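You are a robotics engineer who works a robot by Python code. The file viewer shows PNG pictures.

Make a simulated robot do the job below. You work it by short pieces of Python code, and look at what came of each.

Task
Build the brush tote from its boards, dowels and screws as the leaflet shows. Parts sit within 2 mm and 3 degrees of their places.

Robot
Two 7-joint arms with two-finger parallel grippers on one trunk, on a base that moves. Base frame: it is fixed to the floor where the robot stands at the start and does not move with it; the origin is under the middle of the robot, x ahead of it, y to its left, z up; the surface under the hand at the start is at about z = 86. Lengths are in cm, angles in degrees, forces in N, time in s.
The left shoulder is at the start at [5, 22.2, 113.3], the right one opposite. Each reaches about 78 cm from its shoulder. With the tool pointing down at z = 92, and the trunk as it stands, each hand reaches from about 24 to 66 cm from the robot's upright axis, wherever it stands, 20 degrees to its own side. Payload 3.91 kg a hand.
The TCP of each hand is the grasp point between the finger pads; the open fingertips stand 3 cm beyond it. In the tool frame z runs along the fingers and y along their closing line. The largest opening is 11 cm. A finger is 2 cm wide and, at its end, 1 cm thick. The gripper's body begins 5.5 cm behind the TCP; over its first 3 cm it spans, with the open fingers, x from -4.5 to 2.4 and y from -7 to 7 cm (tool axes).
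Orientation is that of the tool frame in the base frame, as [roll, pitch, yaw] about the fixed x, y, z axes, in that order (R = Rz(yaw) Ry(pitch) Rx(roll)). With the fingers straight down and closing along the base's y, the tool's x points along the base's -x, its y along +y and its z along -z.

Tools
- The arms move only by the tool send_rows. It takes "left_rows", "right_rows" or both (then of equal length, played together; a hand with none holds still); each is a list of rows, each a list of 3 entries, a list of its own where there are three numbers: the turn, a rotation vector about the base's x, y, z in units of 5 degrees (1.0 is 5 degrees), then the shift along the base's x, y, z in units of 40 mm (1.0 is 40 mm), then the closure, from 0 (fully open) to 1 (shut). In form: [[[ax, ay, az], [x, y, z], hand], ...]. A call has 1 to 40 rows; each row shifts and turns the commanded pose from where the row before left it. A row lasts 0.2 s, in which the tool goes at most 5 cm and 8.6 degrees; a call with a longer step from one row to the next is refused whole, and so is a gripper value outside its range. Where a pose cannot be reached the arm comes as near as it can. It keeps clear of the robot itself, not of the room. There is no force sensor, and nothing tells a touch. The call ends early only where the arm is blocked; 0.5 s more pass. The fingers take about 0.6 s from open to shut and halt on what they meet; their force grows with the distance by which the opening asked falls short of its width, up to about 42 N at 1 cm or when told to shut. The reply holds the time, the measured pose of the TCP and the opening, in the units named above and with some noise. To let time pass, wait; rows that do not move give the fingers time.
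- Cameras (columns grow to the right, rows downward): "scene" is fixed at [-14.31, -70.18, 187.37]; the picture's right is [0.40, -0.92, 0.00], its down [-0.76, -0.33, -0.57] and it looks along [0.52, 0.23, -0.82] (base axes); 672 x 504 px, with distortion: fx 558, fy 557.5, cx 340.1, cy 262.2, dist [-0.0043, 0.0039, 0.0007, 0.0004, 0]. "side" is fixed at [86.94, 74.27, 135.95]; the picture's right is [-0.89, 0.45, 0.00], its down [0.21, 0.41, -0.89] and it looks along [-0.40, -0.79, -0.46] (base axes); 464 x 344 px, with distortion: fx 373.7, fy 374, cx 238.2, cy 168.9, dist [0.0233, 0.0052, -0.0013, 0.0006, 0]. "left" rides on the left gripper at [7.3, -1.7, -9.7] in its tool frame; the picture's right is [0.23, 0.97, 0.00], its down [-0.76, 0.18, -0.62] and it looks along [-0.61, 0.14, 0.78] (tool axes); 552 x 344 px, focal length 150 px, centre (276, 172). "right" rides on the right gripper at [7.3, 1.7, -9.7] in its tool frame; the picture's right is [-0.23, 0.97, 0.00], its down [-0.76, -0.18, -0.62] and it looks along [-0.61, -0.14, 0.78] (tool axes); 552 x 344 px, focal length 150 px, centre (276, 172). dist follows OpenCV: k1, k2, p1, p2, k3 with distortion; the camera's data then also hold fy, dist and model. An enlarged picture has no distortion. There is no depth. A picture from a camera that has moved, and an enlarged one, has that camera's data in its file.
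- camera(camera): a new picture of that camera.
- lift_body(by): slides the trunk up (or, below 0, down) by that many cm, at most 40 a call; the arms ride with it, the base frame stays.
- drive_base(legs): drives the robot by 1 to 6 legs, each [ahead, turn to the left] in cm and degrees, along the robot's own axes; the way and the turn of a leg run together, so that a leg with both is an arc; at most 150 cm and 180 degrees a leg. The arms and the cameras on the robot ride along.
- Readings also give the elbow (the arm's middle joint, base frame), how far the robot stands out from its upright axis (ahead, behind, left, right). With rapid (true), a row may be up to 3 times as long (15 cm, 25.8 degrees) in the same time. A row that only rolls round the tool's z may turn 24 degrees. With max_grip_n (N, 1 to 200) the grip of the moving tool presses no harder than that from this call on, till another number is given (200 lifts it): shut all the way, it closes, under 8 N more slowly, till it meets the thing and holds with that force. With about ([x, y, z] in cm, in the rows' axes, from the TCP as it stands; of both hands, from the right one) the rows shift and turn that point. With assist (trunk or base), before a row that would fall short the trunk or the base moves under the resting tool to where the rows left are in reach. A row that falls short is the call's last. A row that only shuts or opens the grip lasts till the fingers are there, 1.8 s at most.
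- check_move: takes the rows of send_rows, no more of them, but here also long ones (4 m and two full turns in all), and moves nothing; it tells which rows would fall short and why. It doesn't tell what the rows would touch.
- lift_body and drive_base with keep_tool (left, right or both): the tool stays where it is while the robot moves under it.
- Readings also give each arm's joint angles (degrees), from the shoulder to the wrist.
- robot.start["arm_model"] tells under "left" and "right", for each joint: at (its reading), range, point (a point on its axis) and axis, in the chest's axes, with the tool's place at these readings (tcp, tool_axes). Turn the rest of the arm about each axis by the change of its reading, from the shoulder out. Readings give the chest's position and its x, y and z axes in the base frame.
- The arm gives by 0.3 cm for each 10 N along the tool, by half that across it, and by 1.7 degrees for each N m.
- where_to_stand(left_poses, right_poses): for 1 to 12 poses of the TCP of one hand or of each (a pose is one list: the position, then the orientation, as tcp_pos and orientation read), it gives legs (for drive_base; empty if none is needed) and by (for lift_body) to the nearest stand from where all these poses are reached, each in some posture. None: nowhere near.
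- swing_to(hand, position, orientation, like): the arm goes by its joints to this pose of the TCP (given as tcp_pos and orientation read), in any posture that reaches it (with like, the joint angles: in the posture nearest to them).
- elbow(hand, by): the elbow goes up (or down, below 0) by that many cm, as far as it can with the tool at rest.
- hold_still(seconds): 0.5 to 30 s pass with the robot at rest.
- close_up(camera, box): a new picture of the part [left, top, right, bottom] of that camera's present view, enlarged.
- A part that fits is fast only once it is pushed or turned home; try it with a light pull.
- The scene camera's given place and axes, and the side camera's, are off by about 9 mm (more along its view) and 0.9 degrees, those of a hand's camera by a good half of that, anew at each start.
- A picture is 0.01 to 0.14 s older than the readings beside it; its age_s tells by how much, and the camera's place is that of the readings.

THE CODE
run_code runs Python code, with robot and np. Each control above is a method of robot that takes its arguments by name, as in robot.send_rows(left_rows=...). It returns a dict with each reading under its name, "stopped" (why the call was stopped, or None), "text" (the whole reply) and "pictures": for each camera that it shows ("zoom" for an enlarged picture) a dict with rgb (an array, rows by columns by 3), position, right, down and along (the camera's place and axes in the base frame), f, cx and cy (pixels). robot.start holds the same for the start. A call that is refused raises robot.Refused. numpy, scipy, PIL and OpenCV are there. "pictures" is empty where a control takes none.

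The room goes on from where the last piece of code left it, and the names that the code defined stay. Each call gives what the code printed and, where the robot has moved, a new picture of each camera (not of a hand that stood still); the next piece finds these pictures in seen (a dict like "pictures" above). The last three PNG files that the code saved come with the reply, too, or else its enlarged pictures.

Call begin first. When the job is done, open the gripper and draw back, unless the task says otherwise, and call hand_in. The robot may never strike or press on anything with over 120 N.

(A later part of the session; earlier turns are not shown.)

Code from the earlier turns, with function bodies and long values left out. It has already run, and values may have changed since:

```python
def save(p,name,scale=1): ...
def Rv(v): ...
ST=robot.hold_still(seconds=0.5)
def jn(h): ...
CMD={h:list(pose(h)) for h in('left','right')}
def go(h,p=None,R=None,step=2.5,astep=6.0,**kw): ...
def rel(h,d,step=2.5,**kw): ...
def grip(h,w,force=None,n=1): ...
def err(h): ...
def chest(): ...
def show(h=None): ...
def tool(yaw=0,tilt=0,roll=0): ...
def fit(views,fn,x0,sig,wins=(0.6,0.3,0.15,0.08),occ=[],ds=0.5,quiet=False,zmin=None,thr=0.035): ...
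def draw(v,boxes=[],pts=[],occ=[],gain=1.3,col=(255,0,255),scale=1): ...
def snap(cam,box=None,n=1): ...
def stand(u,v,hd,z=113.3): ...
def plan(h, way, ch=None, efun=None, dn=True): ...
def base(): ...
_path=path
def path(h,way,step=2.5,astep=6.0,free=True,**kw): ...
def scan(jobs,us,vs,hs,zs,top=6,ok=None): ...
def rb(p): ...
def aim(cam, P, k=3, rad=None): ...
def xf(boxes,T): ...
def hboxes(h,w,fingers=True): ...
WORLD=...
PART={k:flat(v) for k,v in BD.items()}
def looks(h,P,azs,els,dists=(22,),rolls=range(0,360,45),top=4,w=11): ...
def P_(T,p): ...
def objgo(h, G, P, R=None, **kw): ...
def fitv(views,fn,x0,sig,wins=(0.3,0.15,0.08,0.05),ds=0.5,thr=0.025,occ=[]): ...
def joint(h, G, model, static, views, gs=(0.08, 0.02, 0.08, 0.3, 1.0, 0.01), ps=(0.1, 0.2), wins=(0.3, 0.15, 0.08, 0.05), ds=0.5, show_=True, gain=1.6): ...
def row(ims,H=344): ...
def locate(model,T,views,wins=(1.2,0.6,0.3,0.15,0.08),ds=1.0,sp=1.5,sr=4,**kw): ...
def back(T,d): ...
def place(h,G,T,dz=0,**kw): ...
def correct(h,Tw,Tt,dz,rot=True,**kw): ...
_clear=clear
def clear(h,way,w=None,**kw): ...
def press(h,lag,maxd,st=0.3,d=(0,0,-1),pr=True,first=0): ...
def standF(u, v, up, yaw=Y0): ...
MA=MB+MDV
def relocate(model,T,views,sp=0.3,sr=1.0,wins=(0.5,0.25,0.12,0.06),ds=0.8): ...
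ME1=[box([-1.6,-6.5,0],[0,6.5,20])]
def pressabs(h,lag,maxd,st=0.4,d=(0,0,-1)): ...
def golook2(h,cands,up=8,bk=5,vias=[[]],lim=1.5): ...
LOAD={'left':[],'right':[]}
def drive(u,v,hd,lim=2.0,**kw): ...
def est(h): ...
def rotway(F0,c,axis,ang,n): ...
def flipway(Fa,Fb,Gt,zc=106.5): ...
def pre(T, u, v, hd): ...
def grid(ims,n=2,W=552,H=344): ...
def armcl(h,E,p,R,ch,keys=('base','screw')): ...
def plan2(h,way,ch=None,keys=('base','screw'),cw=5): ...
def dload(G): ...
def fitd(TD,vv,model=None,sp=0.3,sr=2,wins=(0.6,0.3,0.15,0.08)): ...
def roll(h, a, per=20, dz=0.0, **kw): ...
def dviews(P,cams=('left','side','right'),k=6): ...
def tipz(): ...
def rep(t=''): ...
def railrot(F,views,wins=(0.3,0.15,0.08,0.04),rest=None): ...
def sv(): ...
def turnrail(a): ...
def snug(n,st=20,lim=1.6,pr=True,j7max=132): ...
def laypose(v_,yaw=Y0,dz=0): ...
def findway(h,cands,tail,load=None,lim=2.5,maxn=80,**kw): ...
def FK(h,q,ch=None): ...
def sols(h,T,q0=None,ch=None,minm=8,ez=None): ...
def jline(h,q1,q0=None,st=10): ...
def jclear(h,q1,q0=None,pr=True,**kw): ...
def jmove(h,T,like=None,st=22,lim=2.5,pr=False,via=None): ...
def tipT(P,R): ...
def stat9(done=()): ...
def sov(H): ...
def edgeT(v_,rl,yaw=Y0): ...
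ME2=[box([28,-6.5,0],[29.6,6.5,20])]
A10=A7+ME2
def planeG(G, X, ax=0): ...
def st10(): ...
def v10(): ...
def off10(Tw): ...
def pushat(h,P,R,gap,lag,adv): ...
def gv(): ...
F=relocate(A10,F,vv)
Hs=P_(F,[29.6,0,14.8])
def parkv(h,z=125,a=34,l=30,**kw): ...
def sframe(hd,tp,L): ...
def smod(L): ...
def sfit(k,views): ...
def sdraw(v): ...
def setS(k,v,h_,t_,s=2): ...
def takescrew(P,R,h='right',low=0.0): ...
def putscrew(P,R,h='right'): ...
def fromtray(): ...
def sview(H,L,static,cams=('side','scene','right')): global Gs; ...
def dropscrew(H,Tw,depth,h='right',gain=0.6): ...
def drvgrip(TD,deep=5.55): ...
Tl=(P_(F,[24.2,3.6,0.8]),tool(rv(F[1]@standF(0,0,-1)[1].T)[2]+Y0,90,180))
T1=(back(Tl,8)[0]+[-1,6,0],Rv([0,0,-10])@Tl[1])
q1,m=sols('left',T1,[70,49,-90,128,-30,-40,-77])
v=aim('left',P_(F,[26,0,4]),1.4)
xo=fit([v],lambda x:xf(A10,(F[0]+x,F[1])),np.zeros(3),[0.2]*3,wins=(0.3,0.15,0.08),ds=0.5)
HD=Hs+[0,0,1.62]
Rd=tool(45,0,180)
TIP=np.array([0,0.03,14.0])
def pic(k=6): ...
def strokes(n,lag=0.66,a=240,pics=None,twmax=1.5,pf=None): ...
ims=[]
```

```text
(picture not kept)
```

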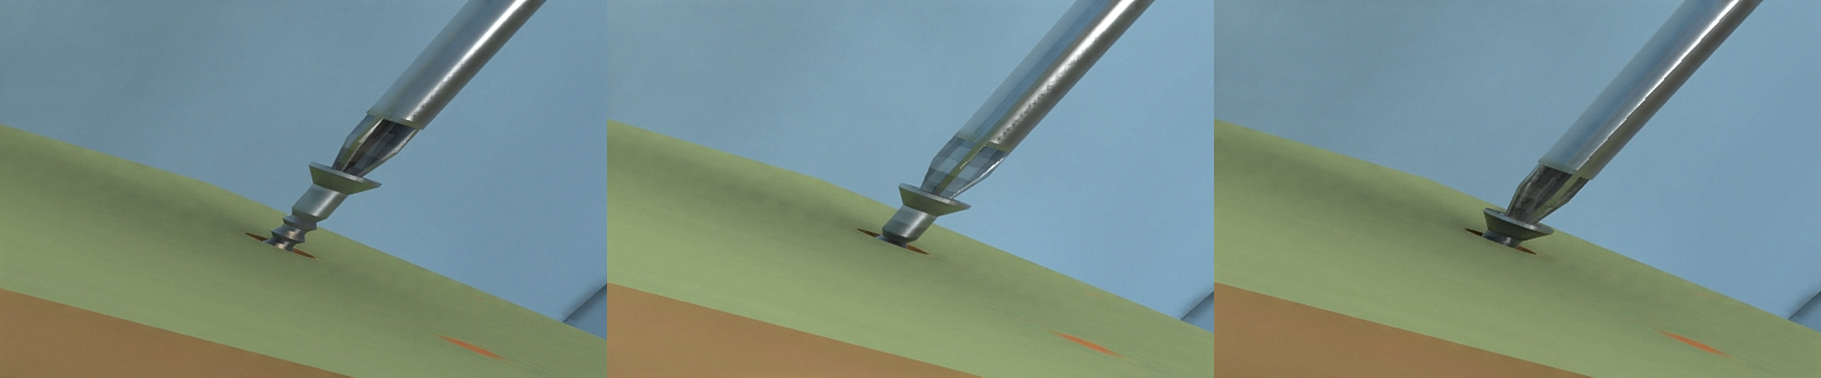

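```python
def picz(): return draw(aim('left',Hs+[0,0,0.2],6),gain=1.6)[110:230,180:372]
ims=[];strokes(2,lag=0.75);ims.append(picz())
o=snug(4,st=25,lim=1.35,j7max=137);ims.append(picz());rep()
if o[-1][0]<=1.35: o=snug(4,st=15,lim=1.35,j7max=137);ims.append(picz());rep()
save(grid(ims,3),'a.png',1.1)
```

```text
J7 136 tip [-0.01 -0.23 -0.13] lag 0.69 rot [ 0.1 -0.7  0.5] L [-0.1 -0.1  0.1 -0.1 -0.1 -0.2] w 3.05 
 J7 136 tip [-0.23 -0.22 -0.32] lag 0.62 rot [ 0.3 -0.5  0.9] L [-0.1 -0.1  0.1 -0.  -0.  -0.1] w 3.06 
1.0,0.60 0.6,0.48 0.9,0.27 0.9,0.27
 J7 40 tip [-0.05 -0.02 -0.72] lag 0.27 rot [ 0.6 -0.5  0.9] L [-0.1 -0.1  0.1 -0.2 -0.1 -0.2] w 2.65 
1.0,0.27 1.1,0.27 0.9,0.27 0.9,0.27
 J7 96 tip [ 0.01 -0.14 -0.75] lag 0.27 rot [ 0.  -0.8  0.9] L [-0.1 -0.1  0.1 -0.1 -0.1 -0.2] w 2.65
at 2079 s; pictures: scene, right, left, side, t.png, a.png
```

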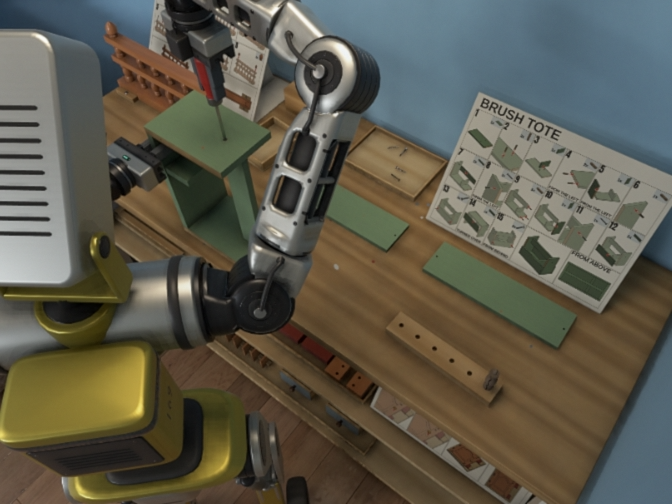

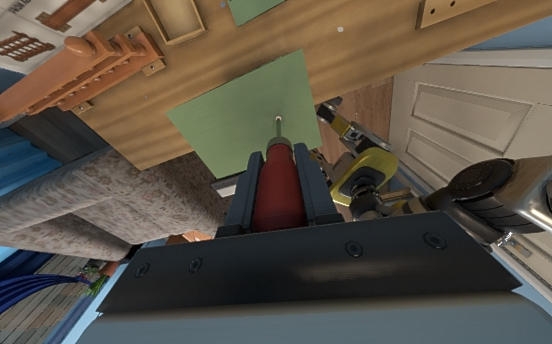

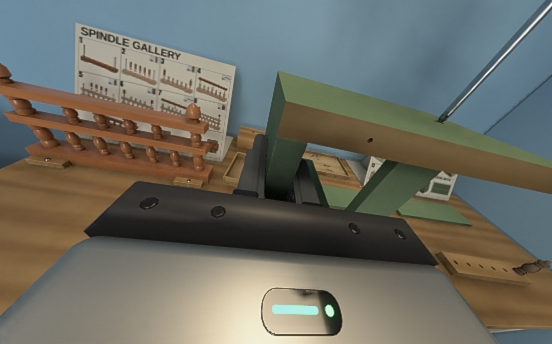

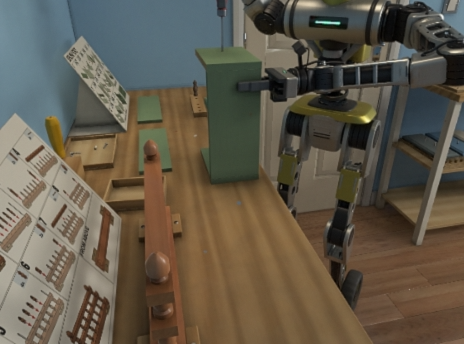

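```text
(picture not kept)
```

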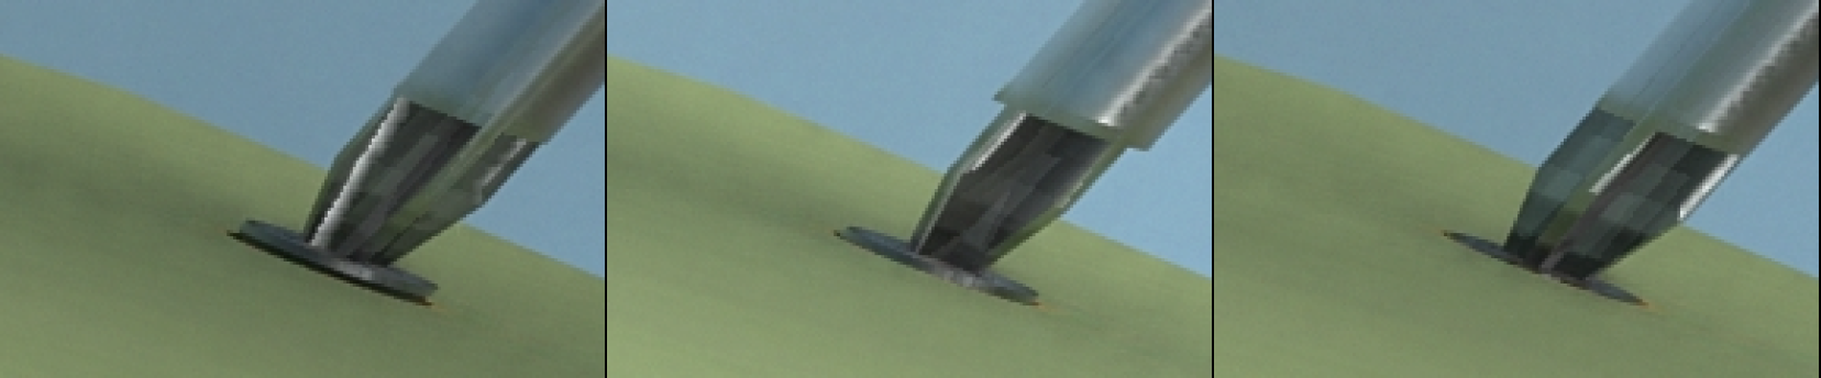

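```python
pressabs('right',0.75,0.8,st=0.25)
ims=[]
o=snug(4,st=10,lim=1.3,j7max=139);ims.append(picz());rep()
if o[-1][0]<=1.3: o=snug(4,st=10,lim=1.3,j7max=139);ims.append(picz());rep()
save(grid(ims,2),'a.png',1.1)
```

```text
(adv,lag) 0.00,0.52 0.00,0.77
1.0,0.82 0.9,0.81 1.1,0.82 1.0,0.81
 J7 136 tip [-0.12 -0.28 -0.73] lag 0.81 rot [-0.1 -1.1  1. ] L [-0.1 -0.1  0.1  0.  -0.  -0.1] w 2.65 
1.1,0.85 1.3,0.84 1.6,0.72
 J7 -26 tip [-0.1  -0.21 -0.84] lag 0.72 rot [ 0.6 -0.6  1.6] L [-0.1 -0.1  0.1 -0.2 -0.1 -0.2] w 2.65
at 2086 s; pictures: scene, right, left, side, t.png, a.png
```

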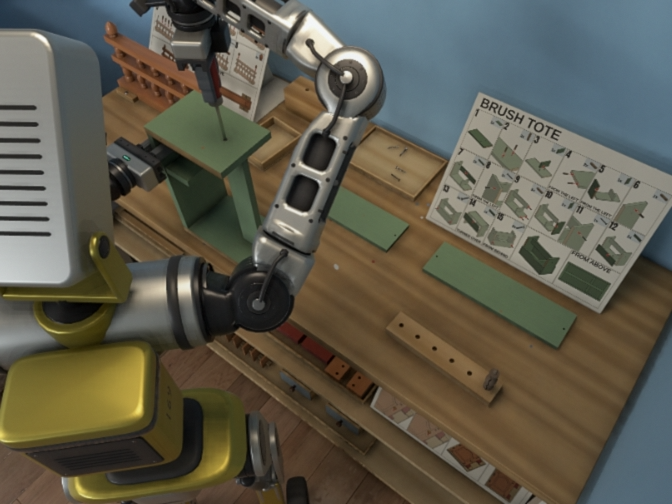

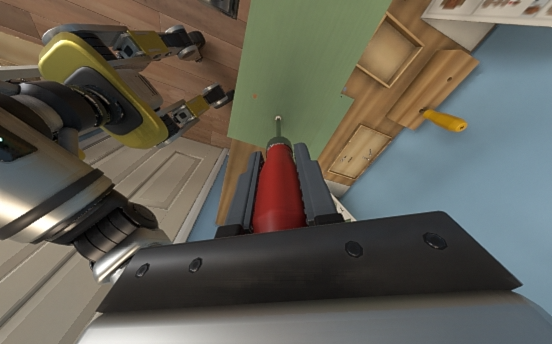

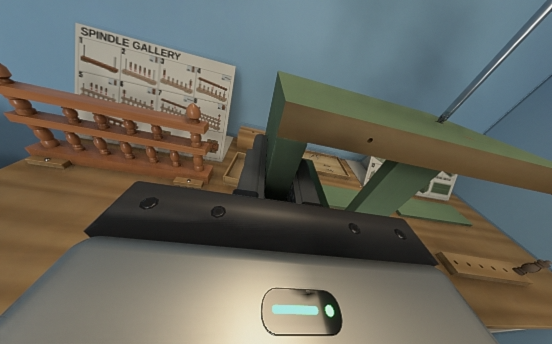

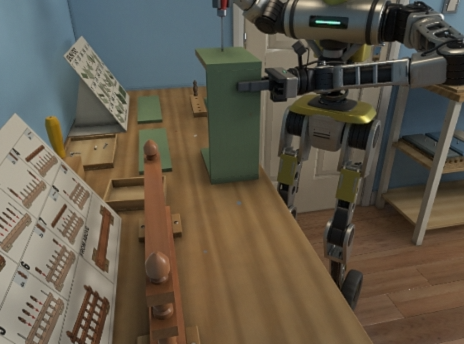

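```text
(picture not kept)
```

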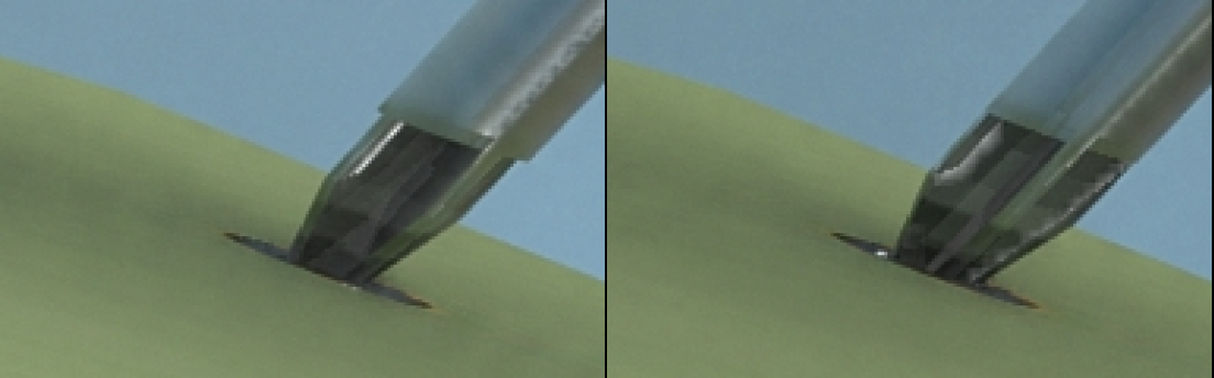

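```python
roll('right',-8,per=8);rel('right',[0,0,0.8],step=0.3,free=False,tol=3);rel('right',[0,0,2.2],step=1,free=False);del PART['screw']
ims=[picz(),draw(aim('right',Hs,6),gain=1.2)[110:230,180:372],draw(aim('left',Hs+[0,0,1.6],6),pts=[P_(est('right'),[0,0,z]) for z in(13.3,13.6)],gain=1.5)]
grip('left',4);go('left',*back(CMD['left'],7),step=1.5)
vv=[aim('left',P_(F,[20,0,9]),1.2),aim('side',P_(F,[14,0,10]),2.6),aim('scene',P_(F,[14,0,8]),3)]
x,_=railrot(F,vv,rest=MA+ME1+ME2);F=relocate(A10,F,vv);PART['base']=xf(A10,F)
save(grid(ims,3),'a.png',1.1)
go('left',[32,14,114]);parkv('left')
roll('right',40-jn('right')[6]);go('right',rb([42,-14,135]))
drive(-13.8,11.3,37)
TIP=np.array([0,0.03,13.55]);GD=(np.array([0,0,-5.5]),np.eye(3));LOAD['right']=dload(GD)
Tb=laypose(24,dz=14);q1,m=sols('right',Tb,[20,18,-37,103,-58,-80,-107]);print(q1,m,jclear('right',q1))
```

```text
rail rot [-0.9   0.11 -0.08] n 1267 med 0.010 [-0.16 -0.13  0.11 -0.06  0.05 -1.96 -0.06 -0.61  0.09 -0.18  0.03  0.15 -0.15 -0.19  0.06  0.12  0.06 -0.29]
 fit [-0.113 -0.262  0.096 -0.003  0.097 -0.171] n 588 med 0.026 sd [0.01 0.01 0.01 0.03 0.03 0.05]
to [ 148.   66. -113.  114.  -62.  105.   47.] margin 10 clear 7.3
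left [  9.84  20.18 125.07] err [-0.01  0.02  0.06] [ 0.1 -0.1  0.1] w 3.98 q [ 152   65 -118  113  -60  104   46]
base [-13.4  11.5  36.1] ([[0.0, 75.0], [42.0, 0.0], [0.0, -83.0]], np.float64(3.8), 'base')
[  19.844   17.884  -37.561  103.     -58.115  -79.724 -107.546] 35.276268009914304 4.9
at 2115 s; pictures: scene, right, left, side, t.png, a.png
```

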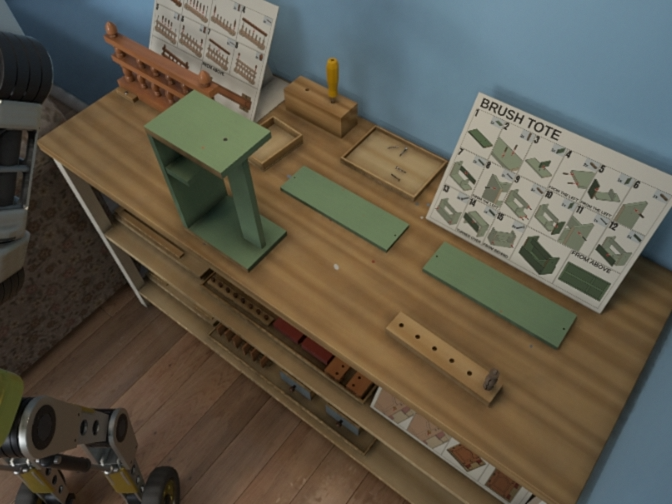

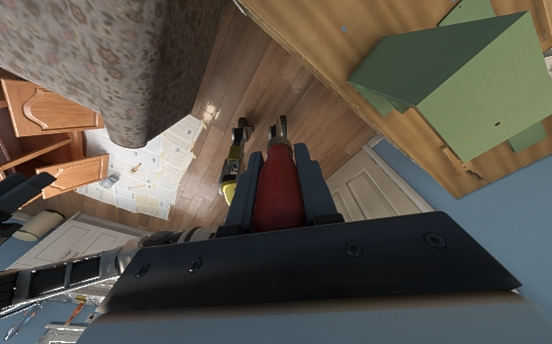

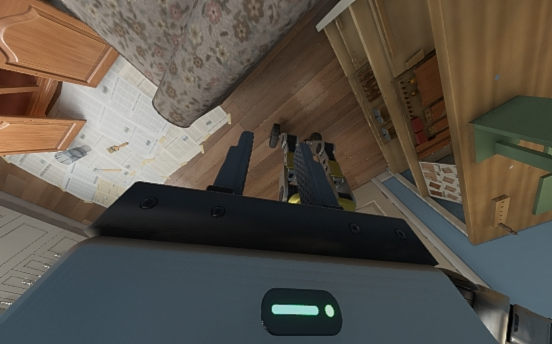

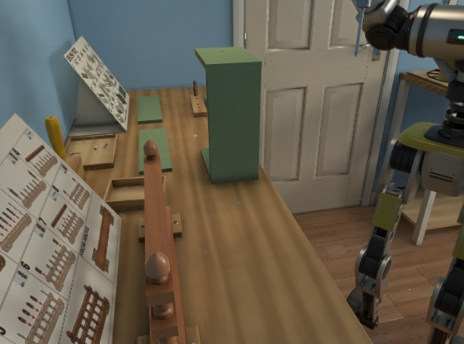

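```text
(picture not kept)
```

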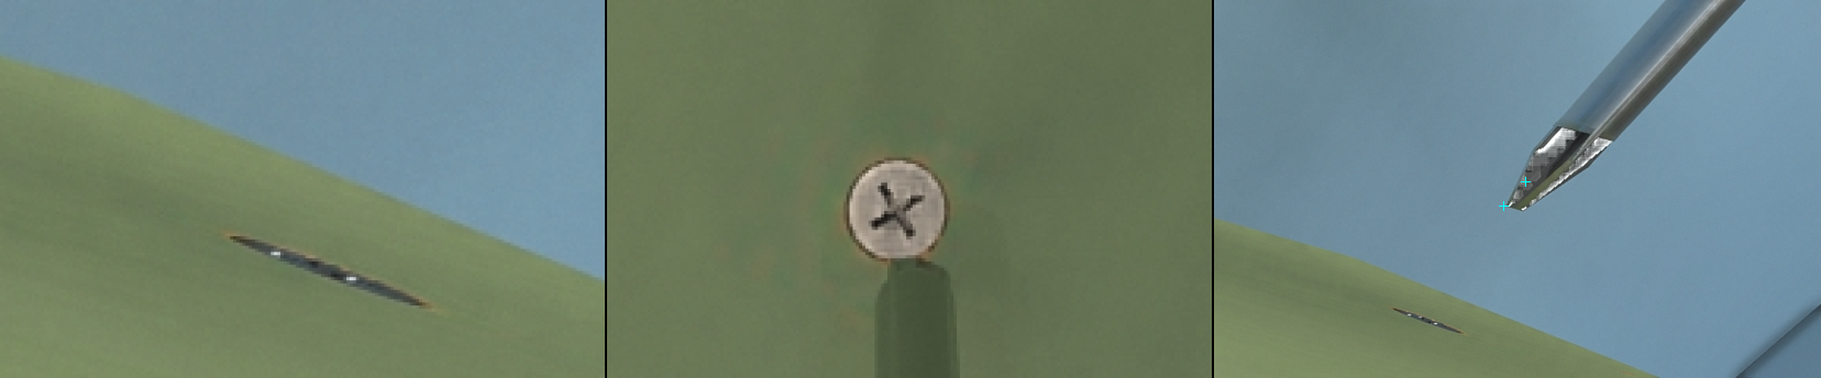

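```python
import inspect
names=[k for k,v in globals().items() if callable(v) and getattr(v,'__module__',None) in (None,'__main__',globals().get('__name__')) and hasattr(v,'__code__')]
print(len(names))
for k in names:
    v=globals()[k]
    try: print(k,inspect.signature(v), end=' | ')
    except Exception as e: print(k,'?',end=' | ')
print()
show()
```

```text
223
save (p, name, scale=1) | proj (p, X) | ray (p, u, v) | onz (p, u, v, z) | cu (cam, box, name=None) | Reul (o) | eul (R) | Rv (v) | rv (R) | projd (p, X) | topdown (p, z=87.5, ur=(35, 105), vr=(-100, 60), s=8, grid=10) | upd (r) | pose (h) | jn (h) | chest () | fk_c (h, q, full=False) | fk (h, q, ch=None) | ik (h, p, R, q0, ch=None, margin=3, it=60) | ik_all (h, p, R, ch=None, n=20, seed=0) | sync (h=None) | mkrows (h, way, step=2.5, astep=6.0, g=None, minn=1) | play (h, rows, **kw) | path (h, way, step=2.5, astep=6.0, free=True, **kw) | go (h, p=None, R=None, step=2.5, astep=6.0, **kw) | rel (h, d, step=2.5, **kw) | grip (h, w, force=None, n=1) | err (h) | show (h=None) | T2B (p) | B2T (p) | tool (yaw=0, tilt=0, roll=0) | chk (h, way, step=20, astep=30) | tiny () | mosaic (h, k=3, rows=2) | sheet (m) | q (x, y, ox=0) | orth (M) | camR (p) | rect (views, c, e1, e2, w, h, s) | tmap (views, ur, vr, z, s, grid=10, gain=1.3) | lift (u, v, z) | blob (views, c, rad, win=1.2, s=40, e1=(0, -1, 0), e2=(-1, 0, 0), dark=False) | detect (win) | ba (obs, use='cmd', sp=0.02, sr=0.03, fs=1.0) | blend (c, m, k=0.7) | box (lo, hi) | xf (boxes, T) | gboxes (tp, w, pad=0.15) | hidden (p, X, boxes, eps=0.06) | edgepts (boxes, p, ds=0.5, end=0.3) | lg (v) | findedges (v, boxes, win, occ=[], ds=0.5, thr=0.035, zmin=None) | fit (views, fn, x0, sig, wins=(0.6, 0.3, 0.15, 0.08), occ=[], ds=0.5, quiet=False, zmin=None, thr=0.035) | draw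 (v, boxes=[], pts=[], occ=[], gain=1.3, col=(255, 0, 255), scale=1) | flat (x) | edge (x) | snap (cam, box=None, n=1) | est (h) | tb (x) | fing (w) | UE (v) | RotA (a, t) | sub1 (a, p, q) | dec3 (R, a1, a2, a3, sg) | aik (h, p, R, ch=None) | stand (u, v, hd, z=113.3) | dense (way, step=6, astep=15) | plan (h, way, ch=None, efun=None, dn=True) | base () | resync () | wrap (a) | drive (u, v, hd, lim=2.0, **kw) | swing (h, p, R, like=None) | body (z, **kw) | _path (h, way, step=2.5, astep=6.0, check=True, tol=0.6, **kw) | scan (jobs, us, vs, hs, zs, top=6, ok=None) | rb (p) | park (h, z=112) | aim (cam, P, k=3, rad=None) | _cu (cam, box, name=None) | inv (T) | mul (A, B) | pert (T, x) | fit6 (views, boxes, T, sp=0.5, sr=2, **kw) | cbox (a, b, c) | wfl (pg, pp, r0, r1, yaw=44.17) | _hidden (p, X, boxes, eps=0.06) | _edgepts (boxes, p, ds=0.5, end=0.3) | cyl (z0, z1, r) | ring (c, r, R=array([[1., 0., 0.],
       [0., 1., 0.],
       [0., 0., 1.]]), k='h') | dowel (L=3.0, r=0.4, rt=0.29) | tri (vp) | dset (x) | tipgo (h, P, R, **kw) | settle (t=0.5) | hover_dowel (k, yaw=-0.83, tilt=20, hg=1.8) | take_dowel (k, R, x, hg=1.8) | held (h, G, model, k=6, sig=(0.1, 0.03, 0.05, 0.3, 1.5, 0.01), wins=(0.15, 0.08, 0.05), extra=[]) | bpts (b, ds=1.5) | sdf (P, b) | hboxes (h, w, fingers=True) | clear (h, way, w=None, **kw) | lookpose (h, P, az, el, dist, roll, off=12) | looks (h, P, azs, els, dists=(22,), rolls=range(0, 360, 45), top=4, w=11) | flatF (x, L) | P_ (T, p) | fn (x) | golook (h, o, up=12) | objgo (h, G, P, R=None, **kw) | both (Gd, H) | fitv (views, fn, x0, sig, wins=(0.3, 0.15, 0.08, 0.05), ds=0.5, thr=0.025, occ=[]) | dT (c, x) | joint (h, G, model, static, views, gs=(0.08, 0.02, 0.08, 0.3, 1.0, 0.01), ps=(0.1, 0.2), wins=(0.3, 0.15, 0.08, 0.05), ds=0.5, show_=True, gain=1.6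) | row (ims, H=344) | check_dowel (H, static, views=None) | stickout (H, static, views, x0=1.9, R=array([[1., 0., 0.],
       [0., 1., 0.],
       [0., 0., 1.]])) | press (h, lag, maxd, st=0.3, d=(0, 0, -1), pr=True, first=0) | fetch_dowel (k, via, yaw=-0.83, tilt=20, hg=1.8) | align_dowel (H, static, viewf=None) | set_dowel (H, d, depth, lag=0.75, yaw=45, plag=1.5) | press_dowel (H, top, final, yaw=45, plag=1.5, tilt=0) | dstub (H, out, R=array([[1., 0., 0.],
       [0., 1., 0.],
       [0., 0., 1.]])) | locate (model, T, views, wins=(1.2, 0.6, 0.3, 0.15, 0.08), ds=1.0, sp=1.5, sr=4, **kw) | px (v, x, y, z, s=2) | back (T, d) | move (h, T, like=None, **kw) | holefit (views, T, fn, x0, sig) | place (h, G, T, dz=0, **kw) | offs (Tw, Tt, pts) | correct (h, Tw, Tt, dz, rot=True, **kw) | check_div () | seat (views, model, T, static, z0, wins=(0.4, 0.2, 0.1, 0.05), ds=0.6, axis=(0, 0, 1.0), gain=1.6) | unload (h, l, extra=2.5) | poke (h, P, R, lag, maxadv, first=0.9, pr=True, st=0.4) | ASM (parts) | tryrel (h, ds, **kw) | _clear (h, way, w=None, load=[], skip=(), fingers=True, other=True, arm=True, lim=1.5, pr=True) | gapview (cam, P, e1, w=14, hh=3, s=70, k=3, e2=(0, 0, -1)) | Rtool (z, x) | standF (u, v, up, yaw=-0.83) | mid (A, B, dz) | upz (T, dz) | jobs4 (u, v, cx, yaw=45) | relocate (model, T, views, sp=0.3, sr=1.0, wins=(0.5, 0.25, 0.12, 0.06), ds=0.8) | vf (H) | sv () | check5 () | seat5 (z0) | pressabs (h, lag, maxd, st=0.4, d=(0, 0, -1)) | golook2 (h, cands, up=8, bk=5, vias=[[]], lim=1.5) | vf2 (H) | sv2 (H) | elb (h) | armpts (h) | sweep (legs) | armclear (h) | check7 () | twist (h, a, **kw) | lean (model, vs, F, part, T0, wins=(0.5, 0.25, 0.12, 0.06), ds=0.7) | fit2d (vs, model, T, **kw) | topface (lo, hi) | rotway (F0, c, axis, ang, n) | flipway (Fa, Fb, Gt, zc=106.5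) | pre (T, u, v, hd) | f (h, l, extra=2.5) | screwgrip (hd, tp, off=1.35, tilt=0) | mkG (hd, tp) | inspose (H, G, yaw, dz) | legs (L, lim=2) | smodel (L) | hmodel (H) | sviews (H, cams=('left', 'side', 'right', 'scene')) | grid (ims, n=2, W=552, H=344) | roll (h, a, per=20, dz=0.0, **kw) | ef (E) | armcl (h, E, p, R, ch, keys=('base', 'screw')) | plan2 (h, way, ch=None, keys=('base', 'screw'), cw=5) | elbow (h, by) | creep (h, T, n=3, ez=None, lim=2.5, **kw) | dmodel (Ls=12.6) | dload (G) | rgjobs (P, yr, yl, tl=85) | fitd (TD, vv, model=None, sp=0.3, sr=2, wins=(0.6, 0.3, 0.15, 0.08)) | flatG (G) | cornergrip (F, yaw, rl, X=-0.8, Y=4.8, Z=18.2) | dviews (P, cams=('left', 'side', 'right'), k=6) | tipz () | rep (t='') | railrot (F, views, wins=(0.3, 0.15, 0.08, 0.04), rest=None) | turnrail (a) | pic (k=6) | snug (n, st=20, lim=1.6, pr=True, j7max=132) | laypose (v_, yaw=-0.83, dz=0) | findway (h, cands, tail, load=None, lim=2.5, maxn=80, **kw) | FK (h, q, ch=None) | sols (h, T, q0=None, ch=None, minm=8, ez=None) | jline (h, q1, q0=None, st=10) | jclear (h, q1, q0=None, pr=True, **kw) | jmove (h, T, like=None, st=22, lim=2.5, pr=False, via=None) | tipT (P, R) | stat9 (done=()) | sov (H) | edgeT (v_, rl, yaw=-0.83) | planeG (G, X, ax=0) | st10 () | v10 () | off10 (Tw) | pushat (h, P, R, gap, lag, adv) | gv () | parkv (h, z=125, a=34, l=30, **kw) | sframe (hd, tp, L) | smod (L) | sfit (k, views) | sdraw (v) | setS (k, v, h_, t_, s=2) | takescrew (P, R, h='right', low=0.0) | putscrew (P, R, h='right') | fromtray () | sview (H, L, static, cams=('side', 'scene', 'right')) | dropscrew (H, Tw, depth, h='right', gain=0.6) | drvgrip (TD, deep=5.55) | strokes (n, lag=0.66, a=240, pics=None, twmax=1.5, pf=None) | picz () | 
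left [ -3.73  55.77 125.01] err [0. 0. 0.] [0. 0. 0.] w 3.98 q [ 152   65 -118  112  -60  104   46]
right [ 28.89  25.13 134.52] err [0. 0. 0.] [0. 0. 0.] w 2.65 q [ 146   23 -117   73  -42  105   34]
at 2115 s; pictures: none, as the robot has not moved
```

```python
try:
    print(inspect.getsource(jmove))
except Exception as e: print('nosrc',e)
import dis
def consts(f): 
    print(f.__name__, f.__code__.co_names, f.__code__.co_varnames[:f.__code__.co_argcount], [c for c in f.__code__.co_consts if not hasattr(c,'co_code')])
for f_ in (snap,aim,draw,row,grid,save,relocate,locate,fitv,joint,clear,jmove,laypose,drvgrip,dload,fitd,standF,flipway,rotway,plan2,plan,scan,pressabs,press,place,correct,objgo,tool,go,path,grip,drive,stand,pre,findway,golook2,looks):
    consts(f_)
print(base(), chest())
print(list(WORLD.keys()), list(PART.keys()))
```

```text
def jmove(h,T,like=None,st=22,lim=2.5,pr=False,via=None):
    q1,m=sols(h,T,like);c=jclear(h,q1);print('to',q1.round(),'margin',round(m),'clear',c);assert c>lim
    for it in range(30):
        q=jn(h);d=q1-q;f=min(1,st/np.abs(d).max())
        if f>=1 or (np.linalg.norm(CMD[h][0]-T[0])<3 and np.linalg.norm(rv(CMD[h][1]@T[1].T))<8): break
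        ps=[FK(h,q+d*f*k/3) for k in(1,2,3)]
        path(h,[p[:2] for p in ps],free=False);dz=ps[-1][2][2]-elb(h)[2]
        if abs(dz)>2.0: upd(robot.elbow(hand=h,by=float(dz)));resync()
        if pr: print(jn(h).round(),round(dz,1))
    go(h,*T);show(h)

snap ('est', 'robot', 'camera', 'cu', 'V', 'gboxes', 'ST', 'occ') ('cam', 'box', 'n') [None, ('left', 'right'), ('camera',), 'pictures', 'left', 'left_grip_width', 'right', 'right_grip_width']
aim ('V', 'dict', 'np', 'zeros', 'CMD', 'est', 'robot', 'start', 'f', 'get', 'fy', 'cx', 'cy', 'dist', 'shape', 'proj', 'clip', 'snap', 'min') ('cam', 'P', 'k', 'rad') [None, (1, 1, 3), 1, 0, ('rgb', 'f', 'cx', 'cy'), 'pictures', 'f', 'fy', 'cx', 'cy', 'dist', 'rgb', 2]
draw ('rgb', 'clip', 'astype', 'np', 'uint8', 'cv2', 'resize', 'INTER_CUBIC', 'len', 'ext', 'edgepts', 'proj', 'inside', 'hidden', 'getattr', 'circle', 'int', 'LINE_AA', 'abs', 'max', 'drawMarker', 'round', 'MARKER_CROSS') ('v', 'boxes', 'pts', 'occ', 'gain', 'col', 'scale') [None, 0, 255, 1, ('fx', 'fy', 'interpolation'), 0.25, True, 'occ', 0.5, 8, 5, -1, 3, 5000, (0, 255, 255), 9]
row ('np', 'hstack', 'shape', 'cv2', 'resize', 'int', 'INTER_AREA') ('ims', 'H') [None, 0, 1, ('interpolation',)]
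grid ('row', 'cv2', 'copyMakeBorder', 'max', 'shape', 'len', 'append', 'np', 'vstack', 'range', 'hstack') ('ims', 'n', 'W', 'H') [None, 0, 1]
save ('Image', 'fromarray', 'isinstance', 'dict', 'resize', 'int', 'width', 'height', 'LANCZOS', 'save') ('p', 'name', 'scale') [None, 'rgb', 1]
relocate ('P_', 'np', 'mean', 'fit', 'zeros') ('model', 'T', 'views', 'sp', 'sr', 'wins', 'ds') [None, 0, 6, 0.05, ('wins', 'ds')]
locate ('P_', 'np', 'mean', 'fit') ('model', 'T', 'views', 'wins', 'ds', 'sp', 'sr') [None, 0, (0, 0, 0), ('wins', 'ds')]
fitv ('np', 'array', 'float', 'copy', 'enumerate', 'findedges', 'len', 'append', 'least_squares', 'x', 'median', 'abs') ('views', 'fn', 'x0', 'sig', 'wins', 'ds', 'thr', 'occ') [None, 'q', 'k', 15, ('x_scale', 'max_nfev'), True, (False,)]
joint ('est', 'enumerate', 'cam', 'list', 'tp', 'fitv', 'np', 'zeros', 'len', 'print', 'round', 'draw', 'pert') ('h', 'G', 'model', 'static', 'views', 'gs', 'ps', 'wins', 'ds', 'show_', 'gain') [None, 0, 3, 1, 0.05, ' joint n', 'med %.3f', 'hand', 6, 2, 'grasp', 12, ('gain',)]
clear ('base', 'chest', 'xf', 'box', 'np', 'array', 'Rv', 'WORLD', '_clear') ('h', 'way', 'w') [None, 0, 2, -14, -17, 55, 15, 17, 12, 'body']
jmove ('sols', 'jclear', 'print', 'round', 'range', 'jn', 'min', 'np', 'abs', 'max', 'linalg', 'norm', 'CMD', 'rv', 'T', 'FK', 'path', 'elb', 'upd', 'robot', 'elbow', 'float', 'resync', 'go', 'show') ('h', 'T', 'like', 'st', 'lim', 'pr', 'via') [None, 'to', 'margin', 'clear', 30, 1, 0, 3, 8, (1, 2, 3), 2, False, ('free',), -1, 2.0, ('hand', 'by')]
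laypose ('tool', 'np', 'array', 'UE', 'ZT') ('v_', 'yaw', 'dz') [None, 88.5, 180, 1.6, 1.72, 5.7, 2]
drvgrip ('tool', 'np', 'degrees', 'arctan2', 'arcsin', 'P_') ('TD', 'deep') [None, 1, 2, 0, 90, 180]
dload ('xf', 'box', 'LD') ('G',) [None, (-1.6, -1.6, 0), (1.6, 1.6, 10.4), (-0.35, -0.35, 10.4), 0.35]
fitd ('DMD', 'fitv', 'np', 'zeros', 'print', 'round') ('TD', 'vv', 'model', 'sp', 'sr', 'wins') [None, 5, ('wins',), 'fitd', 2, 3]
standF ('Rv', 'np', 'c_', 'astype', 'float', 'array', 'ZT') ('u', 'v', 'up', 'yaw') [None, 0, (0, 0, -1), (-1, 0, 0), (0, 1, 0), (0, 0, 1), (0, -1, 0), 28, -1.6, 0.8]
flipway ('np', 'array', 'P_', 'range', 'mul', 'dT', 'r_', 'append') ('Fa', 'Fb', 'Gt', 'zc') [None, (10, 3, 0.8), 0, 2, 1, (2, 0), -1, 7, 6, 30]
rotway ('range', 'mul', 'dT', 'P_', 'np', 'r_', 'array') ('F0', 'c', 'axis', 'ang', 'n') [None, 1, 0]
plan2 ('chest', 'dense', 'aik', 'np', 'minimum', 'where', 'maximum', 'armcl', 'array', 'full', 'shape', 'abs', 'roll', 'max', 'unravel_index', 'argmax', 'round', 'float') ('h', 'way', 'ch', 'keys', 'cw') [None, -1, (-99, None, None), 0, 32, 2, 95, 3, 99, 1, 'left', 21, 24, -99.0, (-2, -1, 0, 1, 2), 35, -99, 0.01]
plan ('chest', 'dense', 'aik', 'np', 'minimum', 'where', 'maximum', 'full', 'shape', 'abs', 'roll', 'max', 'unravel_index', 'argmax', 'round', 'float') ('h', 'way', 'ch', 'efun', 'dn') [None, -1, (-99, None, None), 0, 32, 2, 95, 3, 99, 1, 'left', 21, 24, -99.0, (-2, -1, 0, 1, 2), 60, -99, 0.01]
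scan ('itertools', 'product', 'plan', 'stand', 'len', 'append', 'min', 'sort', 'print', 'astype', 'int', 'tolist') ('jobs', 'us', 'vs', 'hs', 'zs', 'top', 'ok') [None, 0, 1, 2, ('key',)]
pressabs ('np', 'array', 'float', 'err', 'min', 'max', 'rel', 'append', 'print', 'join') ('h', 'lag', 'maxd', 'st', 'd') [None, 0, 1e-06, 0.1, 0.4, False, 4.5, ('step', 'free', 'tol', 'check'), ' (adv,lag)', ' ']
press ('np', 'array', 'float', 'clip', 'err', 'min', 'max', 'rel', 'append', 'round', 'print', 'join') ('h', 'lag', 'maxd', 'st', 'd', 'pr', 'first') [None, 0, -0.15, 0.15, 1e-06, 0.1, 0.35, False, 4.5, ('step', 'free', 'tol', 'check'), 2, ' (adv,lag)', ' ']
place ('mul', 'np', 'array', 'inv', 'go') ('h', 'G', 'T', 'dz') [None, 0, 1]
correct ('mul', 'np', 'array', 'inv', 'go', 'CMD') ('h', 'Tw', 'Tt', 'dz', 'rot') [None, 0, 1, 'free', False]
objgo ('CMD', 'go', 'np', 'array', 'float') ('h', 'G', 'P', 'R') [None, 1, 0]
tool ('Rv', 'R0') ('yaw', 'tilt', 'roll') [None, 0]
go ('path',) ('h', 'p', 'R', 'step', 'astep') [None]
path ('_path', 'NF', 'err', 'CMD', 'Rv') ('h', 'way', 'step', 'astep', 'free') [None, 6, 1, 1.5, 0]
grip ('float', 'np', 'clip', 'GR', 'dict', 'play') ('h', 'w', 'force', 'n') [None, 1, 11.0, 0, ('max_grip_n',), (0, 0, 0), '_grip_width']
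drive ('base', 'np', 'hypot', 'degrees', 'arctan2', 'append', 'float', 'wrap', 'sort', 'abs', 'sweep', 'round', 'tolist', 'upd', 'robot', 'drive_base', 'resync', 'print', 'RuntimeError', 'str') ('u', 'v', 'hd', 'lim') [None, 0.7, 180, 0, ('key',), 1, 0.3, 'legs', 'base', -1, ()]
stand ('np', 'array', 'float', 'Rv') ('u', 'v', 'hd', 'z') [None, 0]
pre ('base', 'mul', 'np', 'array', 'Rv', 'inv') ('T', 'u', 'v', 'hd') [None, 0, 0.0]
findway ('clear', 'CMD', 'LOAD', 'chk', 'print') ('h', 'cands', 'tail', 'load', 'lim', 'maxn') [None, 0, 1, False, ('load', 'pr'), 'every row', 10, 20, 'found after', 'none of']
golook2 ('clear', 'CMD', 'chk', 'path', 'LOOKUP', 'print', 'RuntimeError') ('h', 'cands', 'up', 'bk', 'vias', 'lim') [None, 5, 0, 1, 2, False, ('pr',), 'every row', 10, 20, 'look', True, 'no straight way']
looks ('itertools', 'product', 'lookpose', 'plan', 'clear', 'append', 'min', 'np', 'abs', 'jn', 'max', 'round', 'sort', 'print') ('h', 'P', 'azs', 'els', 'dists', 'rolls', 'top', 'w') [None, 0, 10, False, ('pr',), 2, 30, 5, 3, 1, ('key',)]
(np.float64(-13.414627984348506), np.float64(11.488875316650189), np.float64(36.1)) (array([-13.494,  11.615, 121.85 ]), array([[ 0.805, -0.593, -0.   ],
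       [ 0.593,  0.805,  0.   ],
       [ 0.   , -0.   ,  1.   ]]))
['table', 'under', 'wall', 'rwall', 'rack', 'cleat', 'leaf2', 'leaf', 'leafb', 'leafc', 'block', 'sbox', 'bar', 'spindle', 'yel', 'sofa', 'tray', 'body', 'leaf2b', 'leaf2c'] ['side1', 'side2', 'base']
at 2115 s; pictures: none, as the robot has not moved
```

```python
s1=snap('scene'); s2=snap('side')
print(type(s1), list(s1.keys()))
save(s1,'a.png'); save(s2,'b.png')
```

```text
Traceback (most recent call last):
  File "code252", line 3, in <module>
    print(type(s1), list(s1.keys()))
                         ^^^^^^^
AttributeError: 'V' object has no attribute 'keys'
at 2115 s; pictures: none, as the robot has not moved
```

```python
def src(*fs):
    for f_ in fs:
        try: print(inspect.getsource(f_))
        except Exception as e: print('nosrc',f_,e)
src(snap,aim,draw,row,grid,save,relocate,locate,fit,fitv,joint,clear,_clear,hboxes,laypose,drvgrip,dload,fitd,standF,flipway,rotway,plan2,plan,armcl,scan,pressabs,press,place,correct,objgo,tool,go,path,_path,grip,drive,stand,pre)
```

```text
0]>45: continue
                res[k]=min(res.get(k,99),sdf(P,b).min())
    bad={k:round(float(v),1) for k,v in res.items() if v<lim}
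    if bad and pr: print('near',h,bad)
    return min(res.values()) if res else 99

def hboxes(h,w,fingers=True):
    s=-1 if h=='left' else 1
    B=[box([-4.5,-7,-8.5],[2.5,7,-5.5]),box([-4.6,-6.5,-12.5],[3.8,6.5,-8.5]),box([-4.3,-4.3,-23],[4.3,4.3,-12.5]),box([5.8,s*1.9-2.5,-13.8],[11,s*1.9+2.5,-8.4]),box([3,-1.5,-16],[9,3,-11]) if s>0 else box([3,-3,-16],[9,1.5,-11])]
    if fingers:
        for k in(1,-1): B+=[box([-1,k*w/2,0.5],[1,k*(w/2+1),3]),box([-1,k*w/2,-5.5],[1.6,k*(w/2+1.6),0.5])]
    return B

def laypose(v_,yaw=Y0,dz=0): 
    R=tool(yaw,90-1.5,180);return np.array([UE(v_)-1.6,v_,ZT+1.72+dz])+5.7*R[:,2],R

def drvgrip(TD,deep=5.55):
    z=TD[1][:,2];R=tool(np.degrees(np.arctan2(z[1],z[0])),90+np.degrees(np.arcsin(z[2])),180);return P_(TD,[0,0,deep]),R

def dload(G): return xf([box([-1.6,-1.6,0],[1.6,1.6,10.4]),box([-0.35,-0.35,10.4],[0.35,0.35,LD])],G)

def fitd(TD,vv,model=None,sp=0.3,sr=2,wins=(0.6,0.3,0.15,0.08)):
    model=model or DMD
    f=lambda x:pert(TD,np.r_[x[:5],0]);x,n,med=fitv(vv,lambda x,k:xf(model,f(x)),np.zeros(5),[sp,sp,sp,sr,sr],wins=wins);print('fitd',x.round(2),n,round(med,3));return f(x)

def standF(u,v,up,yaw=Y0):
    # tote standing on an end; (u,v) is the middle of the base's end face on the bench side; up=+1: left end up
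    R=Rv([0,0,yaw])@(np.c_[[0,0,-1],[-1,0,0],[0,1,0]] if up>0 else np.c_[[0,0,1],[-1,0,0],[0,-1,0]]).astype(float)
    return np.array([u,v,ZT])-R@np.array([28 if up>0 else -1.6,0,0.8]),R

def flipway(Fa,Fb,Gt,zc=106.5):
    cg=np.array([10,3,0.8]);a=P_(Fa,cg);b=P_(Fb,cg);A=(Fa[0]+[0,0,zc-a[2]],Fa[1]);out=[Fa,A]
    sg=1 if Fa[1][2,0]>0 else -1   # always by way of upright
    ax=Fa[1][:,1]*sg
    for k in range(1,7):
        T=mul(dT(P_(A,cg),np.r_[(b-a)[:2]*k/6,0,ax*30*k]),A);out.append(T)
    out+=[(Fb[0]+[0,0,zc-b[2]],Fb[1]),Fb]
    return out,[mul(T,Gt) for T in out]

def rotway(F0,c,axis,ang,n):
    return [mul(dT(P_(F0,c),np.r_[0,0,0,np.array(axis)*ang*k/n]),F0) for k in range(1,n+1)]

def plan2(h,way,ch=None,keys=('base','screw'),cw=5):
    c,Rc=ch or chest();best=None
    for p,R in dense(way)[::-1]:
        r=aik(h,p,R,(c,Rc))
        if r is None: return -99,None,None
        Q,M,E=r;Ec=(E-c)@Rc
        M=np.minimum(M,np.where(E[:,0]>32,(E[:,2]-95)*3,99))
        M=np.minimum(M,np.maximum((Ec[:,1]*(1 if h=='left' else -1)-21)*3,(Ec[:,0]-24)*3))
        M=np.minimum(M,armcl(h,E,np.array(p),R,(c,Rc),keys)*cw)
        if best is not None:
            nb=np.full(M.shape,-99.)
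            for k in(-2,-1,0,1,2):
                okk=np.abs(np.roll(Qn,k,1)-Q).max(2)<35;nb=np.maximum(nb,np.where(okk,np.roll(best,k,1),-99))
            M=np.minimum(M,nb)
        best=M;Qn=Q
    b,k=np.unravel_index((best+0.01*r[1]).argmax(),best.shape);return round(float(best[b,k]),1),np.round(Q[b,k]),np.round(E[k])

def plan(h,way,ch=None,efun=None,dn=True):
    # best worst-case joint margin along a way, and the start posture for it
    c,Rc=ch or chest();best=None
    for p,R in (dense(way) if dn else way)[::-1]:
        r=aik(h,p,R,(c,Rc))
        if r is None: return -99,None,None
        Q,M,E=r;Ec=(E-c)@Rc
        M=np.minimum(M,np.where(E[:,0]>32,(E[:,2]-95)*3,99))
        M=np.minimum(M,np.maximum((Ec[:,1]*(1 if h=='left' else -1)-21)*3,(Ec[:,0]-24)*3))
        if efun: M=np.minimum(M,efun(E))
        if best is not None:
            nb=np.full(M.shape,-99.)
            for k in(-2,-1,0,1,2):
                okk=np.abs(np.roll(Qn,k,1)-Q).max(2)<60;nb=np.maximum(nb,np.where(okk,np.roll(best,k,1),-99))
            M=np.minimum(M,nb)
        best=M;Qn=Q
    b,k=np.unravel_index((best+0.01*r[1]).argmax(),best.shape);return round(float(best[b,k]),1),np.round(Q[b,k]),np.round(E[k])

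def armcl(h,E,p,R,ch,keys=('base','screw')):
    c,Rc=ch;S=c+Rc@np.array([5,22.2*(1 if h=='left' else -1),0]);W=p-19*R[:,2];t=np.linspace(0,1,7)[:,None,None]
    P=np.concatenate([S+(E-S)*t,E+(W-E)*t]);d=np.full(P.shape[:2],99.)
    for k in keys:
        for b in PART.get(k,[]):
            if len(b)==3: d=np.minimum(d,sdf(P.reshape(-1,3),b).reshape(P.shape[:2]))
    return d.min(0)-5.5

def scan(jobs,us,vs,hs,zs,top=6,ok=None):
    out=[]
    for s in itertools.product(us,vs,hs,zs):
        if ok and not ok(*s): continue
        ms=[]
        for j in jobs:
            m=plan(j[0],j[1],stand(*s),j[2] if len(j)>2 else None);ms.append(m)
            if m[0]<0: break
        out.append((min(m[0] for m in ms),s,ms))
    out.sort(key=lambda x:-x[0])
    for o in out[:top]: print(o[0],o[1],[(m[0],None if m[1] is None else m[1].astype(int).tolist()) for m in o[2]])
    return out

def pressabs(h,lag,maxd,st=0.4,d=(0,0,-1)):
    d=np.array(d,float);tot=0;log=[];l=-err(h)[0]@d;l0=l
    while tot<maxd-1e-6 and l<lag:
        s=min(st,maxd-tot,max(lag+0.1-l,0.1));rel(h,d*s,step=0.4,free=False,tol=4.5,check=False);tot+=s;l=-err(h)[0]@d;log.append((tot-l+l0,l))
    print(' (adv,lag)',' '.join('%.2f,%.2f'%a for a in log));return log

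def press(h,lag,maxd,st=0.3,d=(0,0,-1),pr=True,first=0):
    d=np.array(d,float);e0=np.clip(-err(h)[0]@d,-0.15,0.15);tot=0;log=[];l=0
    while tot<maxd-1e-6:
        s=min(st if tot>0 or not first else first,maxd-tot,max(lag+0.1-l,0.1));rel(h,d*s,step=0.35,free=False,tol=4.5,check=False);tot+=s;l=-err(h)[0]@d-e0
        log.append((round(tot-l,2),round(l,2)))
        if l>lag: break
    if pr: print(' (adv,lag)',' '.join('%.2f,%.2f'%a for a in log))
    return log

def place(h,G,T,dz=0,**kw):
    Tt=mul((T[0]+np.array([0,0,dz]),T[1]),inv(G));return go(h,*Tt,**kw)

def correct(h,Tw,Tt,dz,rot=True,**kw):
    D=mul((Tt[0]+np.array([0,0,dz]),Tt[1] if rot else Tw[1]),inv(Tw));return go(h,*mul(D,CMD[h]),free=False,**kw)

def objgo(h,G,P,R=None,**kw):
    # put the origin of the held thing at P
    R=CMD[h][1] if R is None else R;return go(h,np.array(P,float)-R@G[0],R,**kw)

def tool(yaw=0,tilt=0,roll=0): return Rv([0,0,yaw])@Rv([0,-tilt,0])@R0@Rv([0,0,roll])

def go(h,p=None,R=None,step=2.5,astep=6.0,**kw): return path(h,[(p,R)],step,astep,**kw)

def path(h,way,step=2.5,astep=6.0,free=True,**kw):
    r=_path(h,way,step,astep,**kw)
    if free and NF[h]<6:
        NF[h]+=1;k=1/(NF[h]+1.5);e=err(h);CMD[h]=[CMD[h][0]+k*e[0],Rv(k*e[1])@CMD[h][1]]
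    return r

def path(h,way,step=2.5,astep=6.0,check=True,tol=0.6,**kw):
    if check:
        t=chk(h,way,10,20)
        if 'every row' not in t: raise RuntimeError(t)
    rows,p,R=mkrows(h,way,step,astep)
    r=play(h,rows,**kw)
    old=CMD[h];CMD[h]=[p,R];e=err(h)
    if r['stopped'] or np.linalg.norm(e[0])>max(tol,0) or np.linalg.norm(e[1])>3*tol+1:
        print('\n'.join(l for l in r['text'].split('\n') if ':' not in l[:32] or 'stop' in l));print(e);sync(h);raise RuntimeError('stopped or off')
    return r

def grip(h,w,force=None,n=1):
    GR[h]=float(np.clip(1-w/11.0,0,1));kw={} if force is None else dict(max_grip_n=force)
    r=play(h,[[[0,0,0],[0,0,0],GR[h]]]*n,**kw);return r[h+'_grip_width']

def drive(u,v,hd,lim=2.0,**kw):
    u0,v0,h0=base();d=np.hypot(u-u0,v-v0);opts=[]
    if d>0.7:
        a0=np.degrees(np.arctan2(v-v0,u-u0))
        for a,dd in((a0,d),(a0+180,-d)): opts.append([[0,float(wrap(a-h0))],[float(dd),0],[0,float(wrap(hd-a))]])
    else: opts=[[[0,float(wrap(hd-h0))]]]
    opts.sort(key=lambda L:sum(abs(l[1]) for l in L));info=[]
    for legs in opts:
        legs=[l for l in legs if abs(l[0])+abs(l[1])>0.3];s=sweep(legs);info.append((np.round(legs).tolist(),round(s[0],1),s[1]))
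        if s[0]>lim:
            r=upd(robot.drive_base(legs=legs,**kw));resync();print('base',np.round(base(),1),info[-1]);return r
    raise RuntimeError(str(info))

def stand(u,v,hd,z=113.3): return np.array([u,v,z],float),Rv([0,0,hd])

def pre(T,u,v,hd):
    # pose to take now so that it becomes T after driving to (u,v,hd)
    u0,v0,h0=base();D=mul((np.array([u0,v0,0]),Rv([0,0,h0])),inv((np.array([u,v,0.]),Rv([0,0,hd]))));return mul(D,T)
at 2115 s; pictures: none, as the robot has not moved
```

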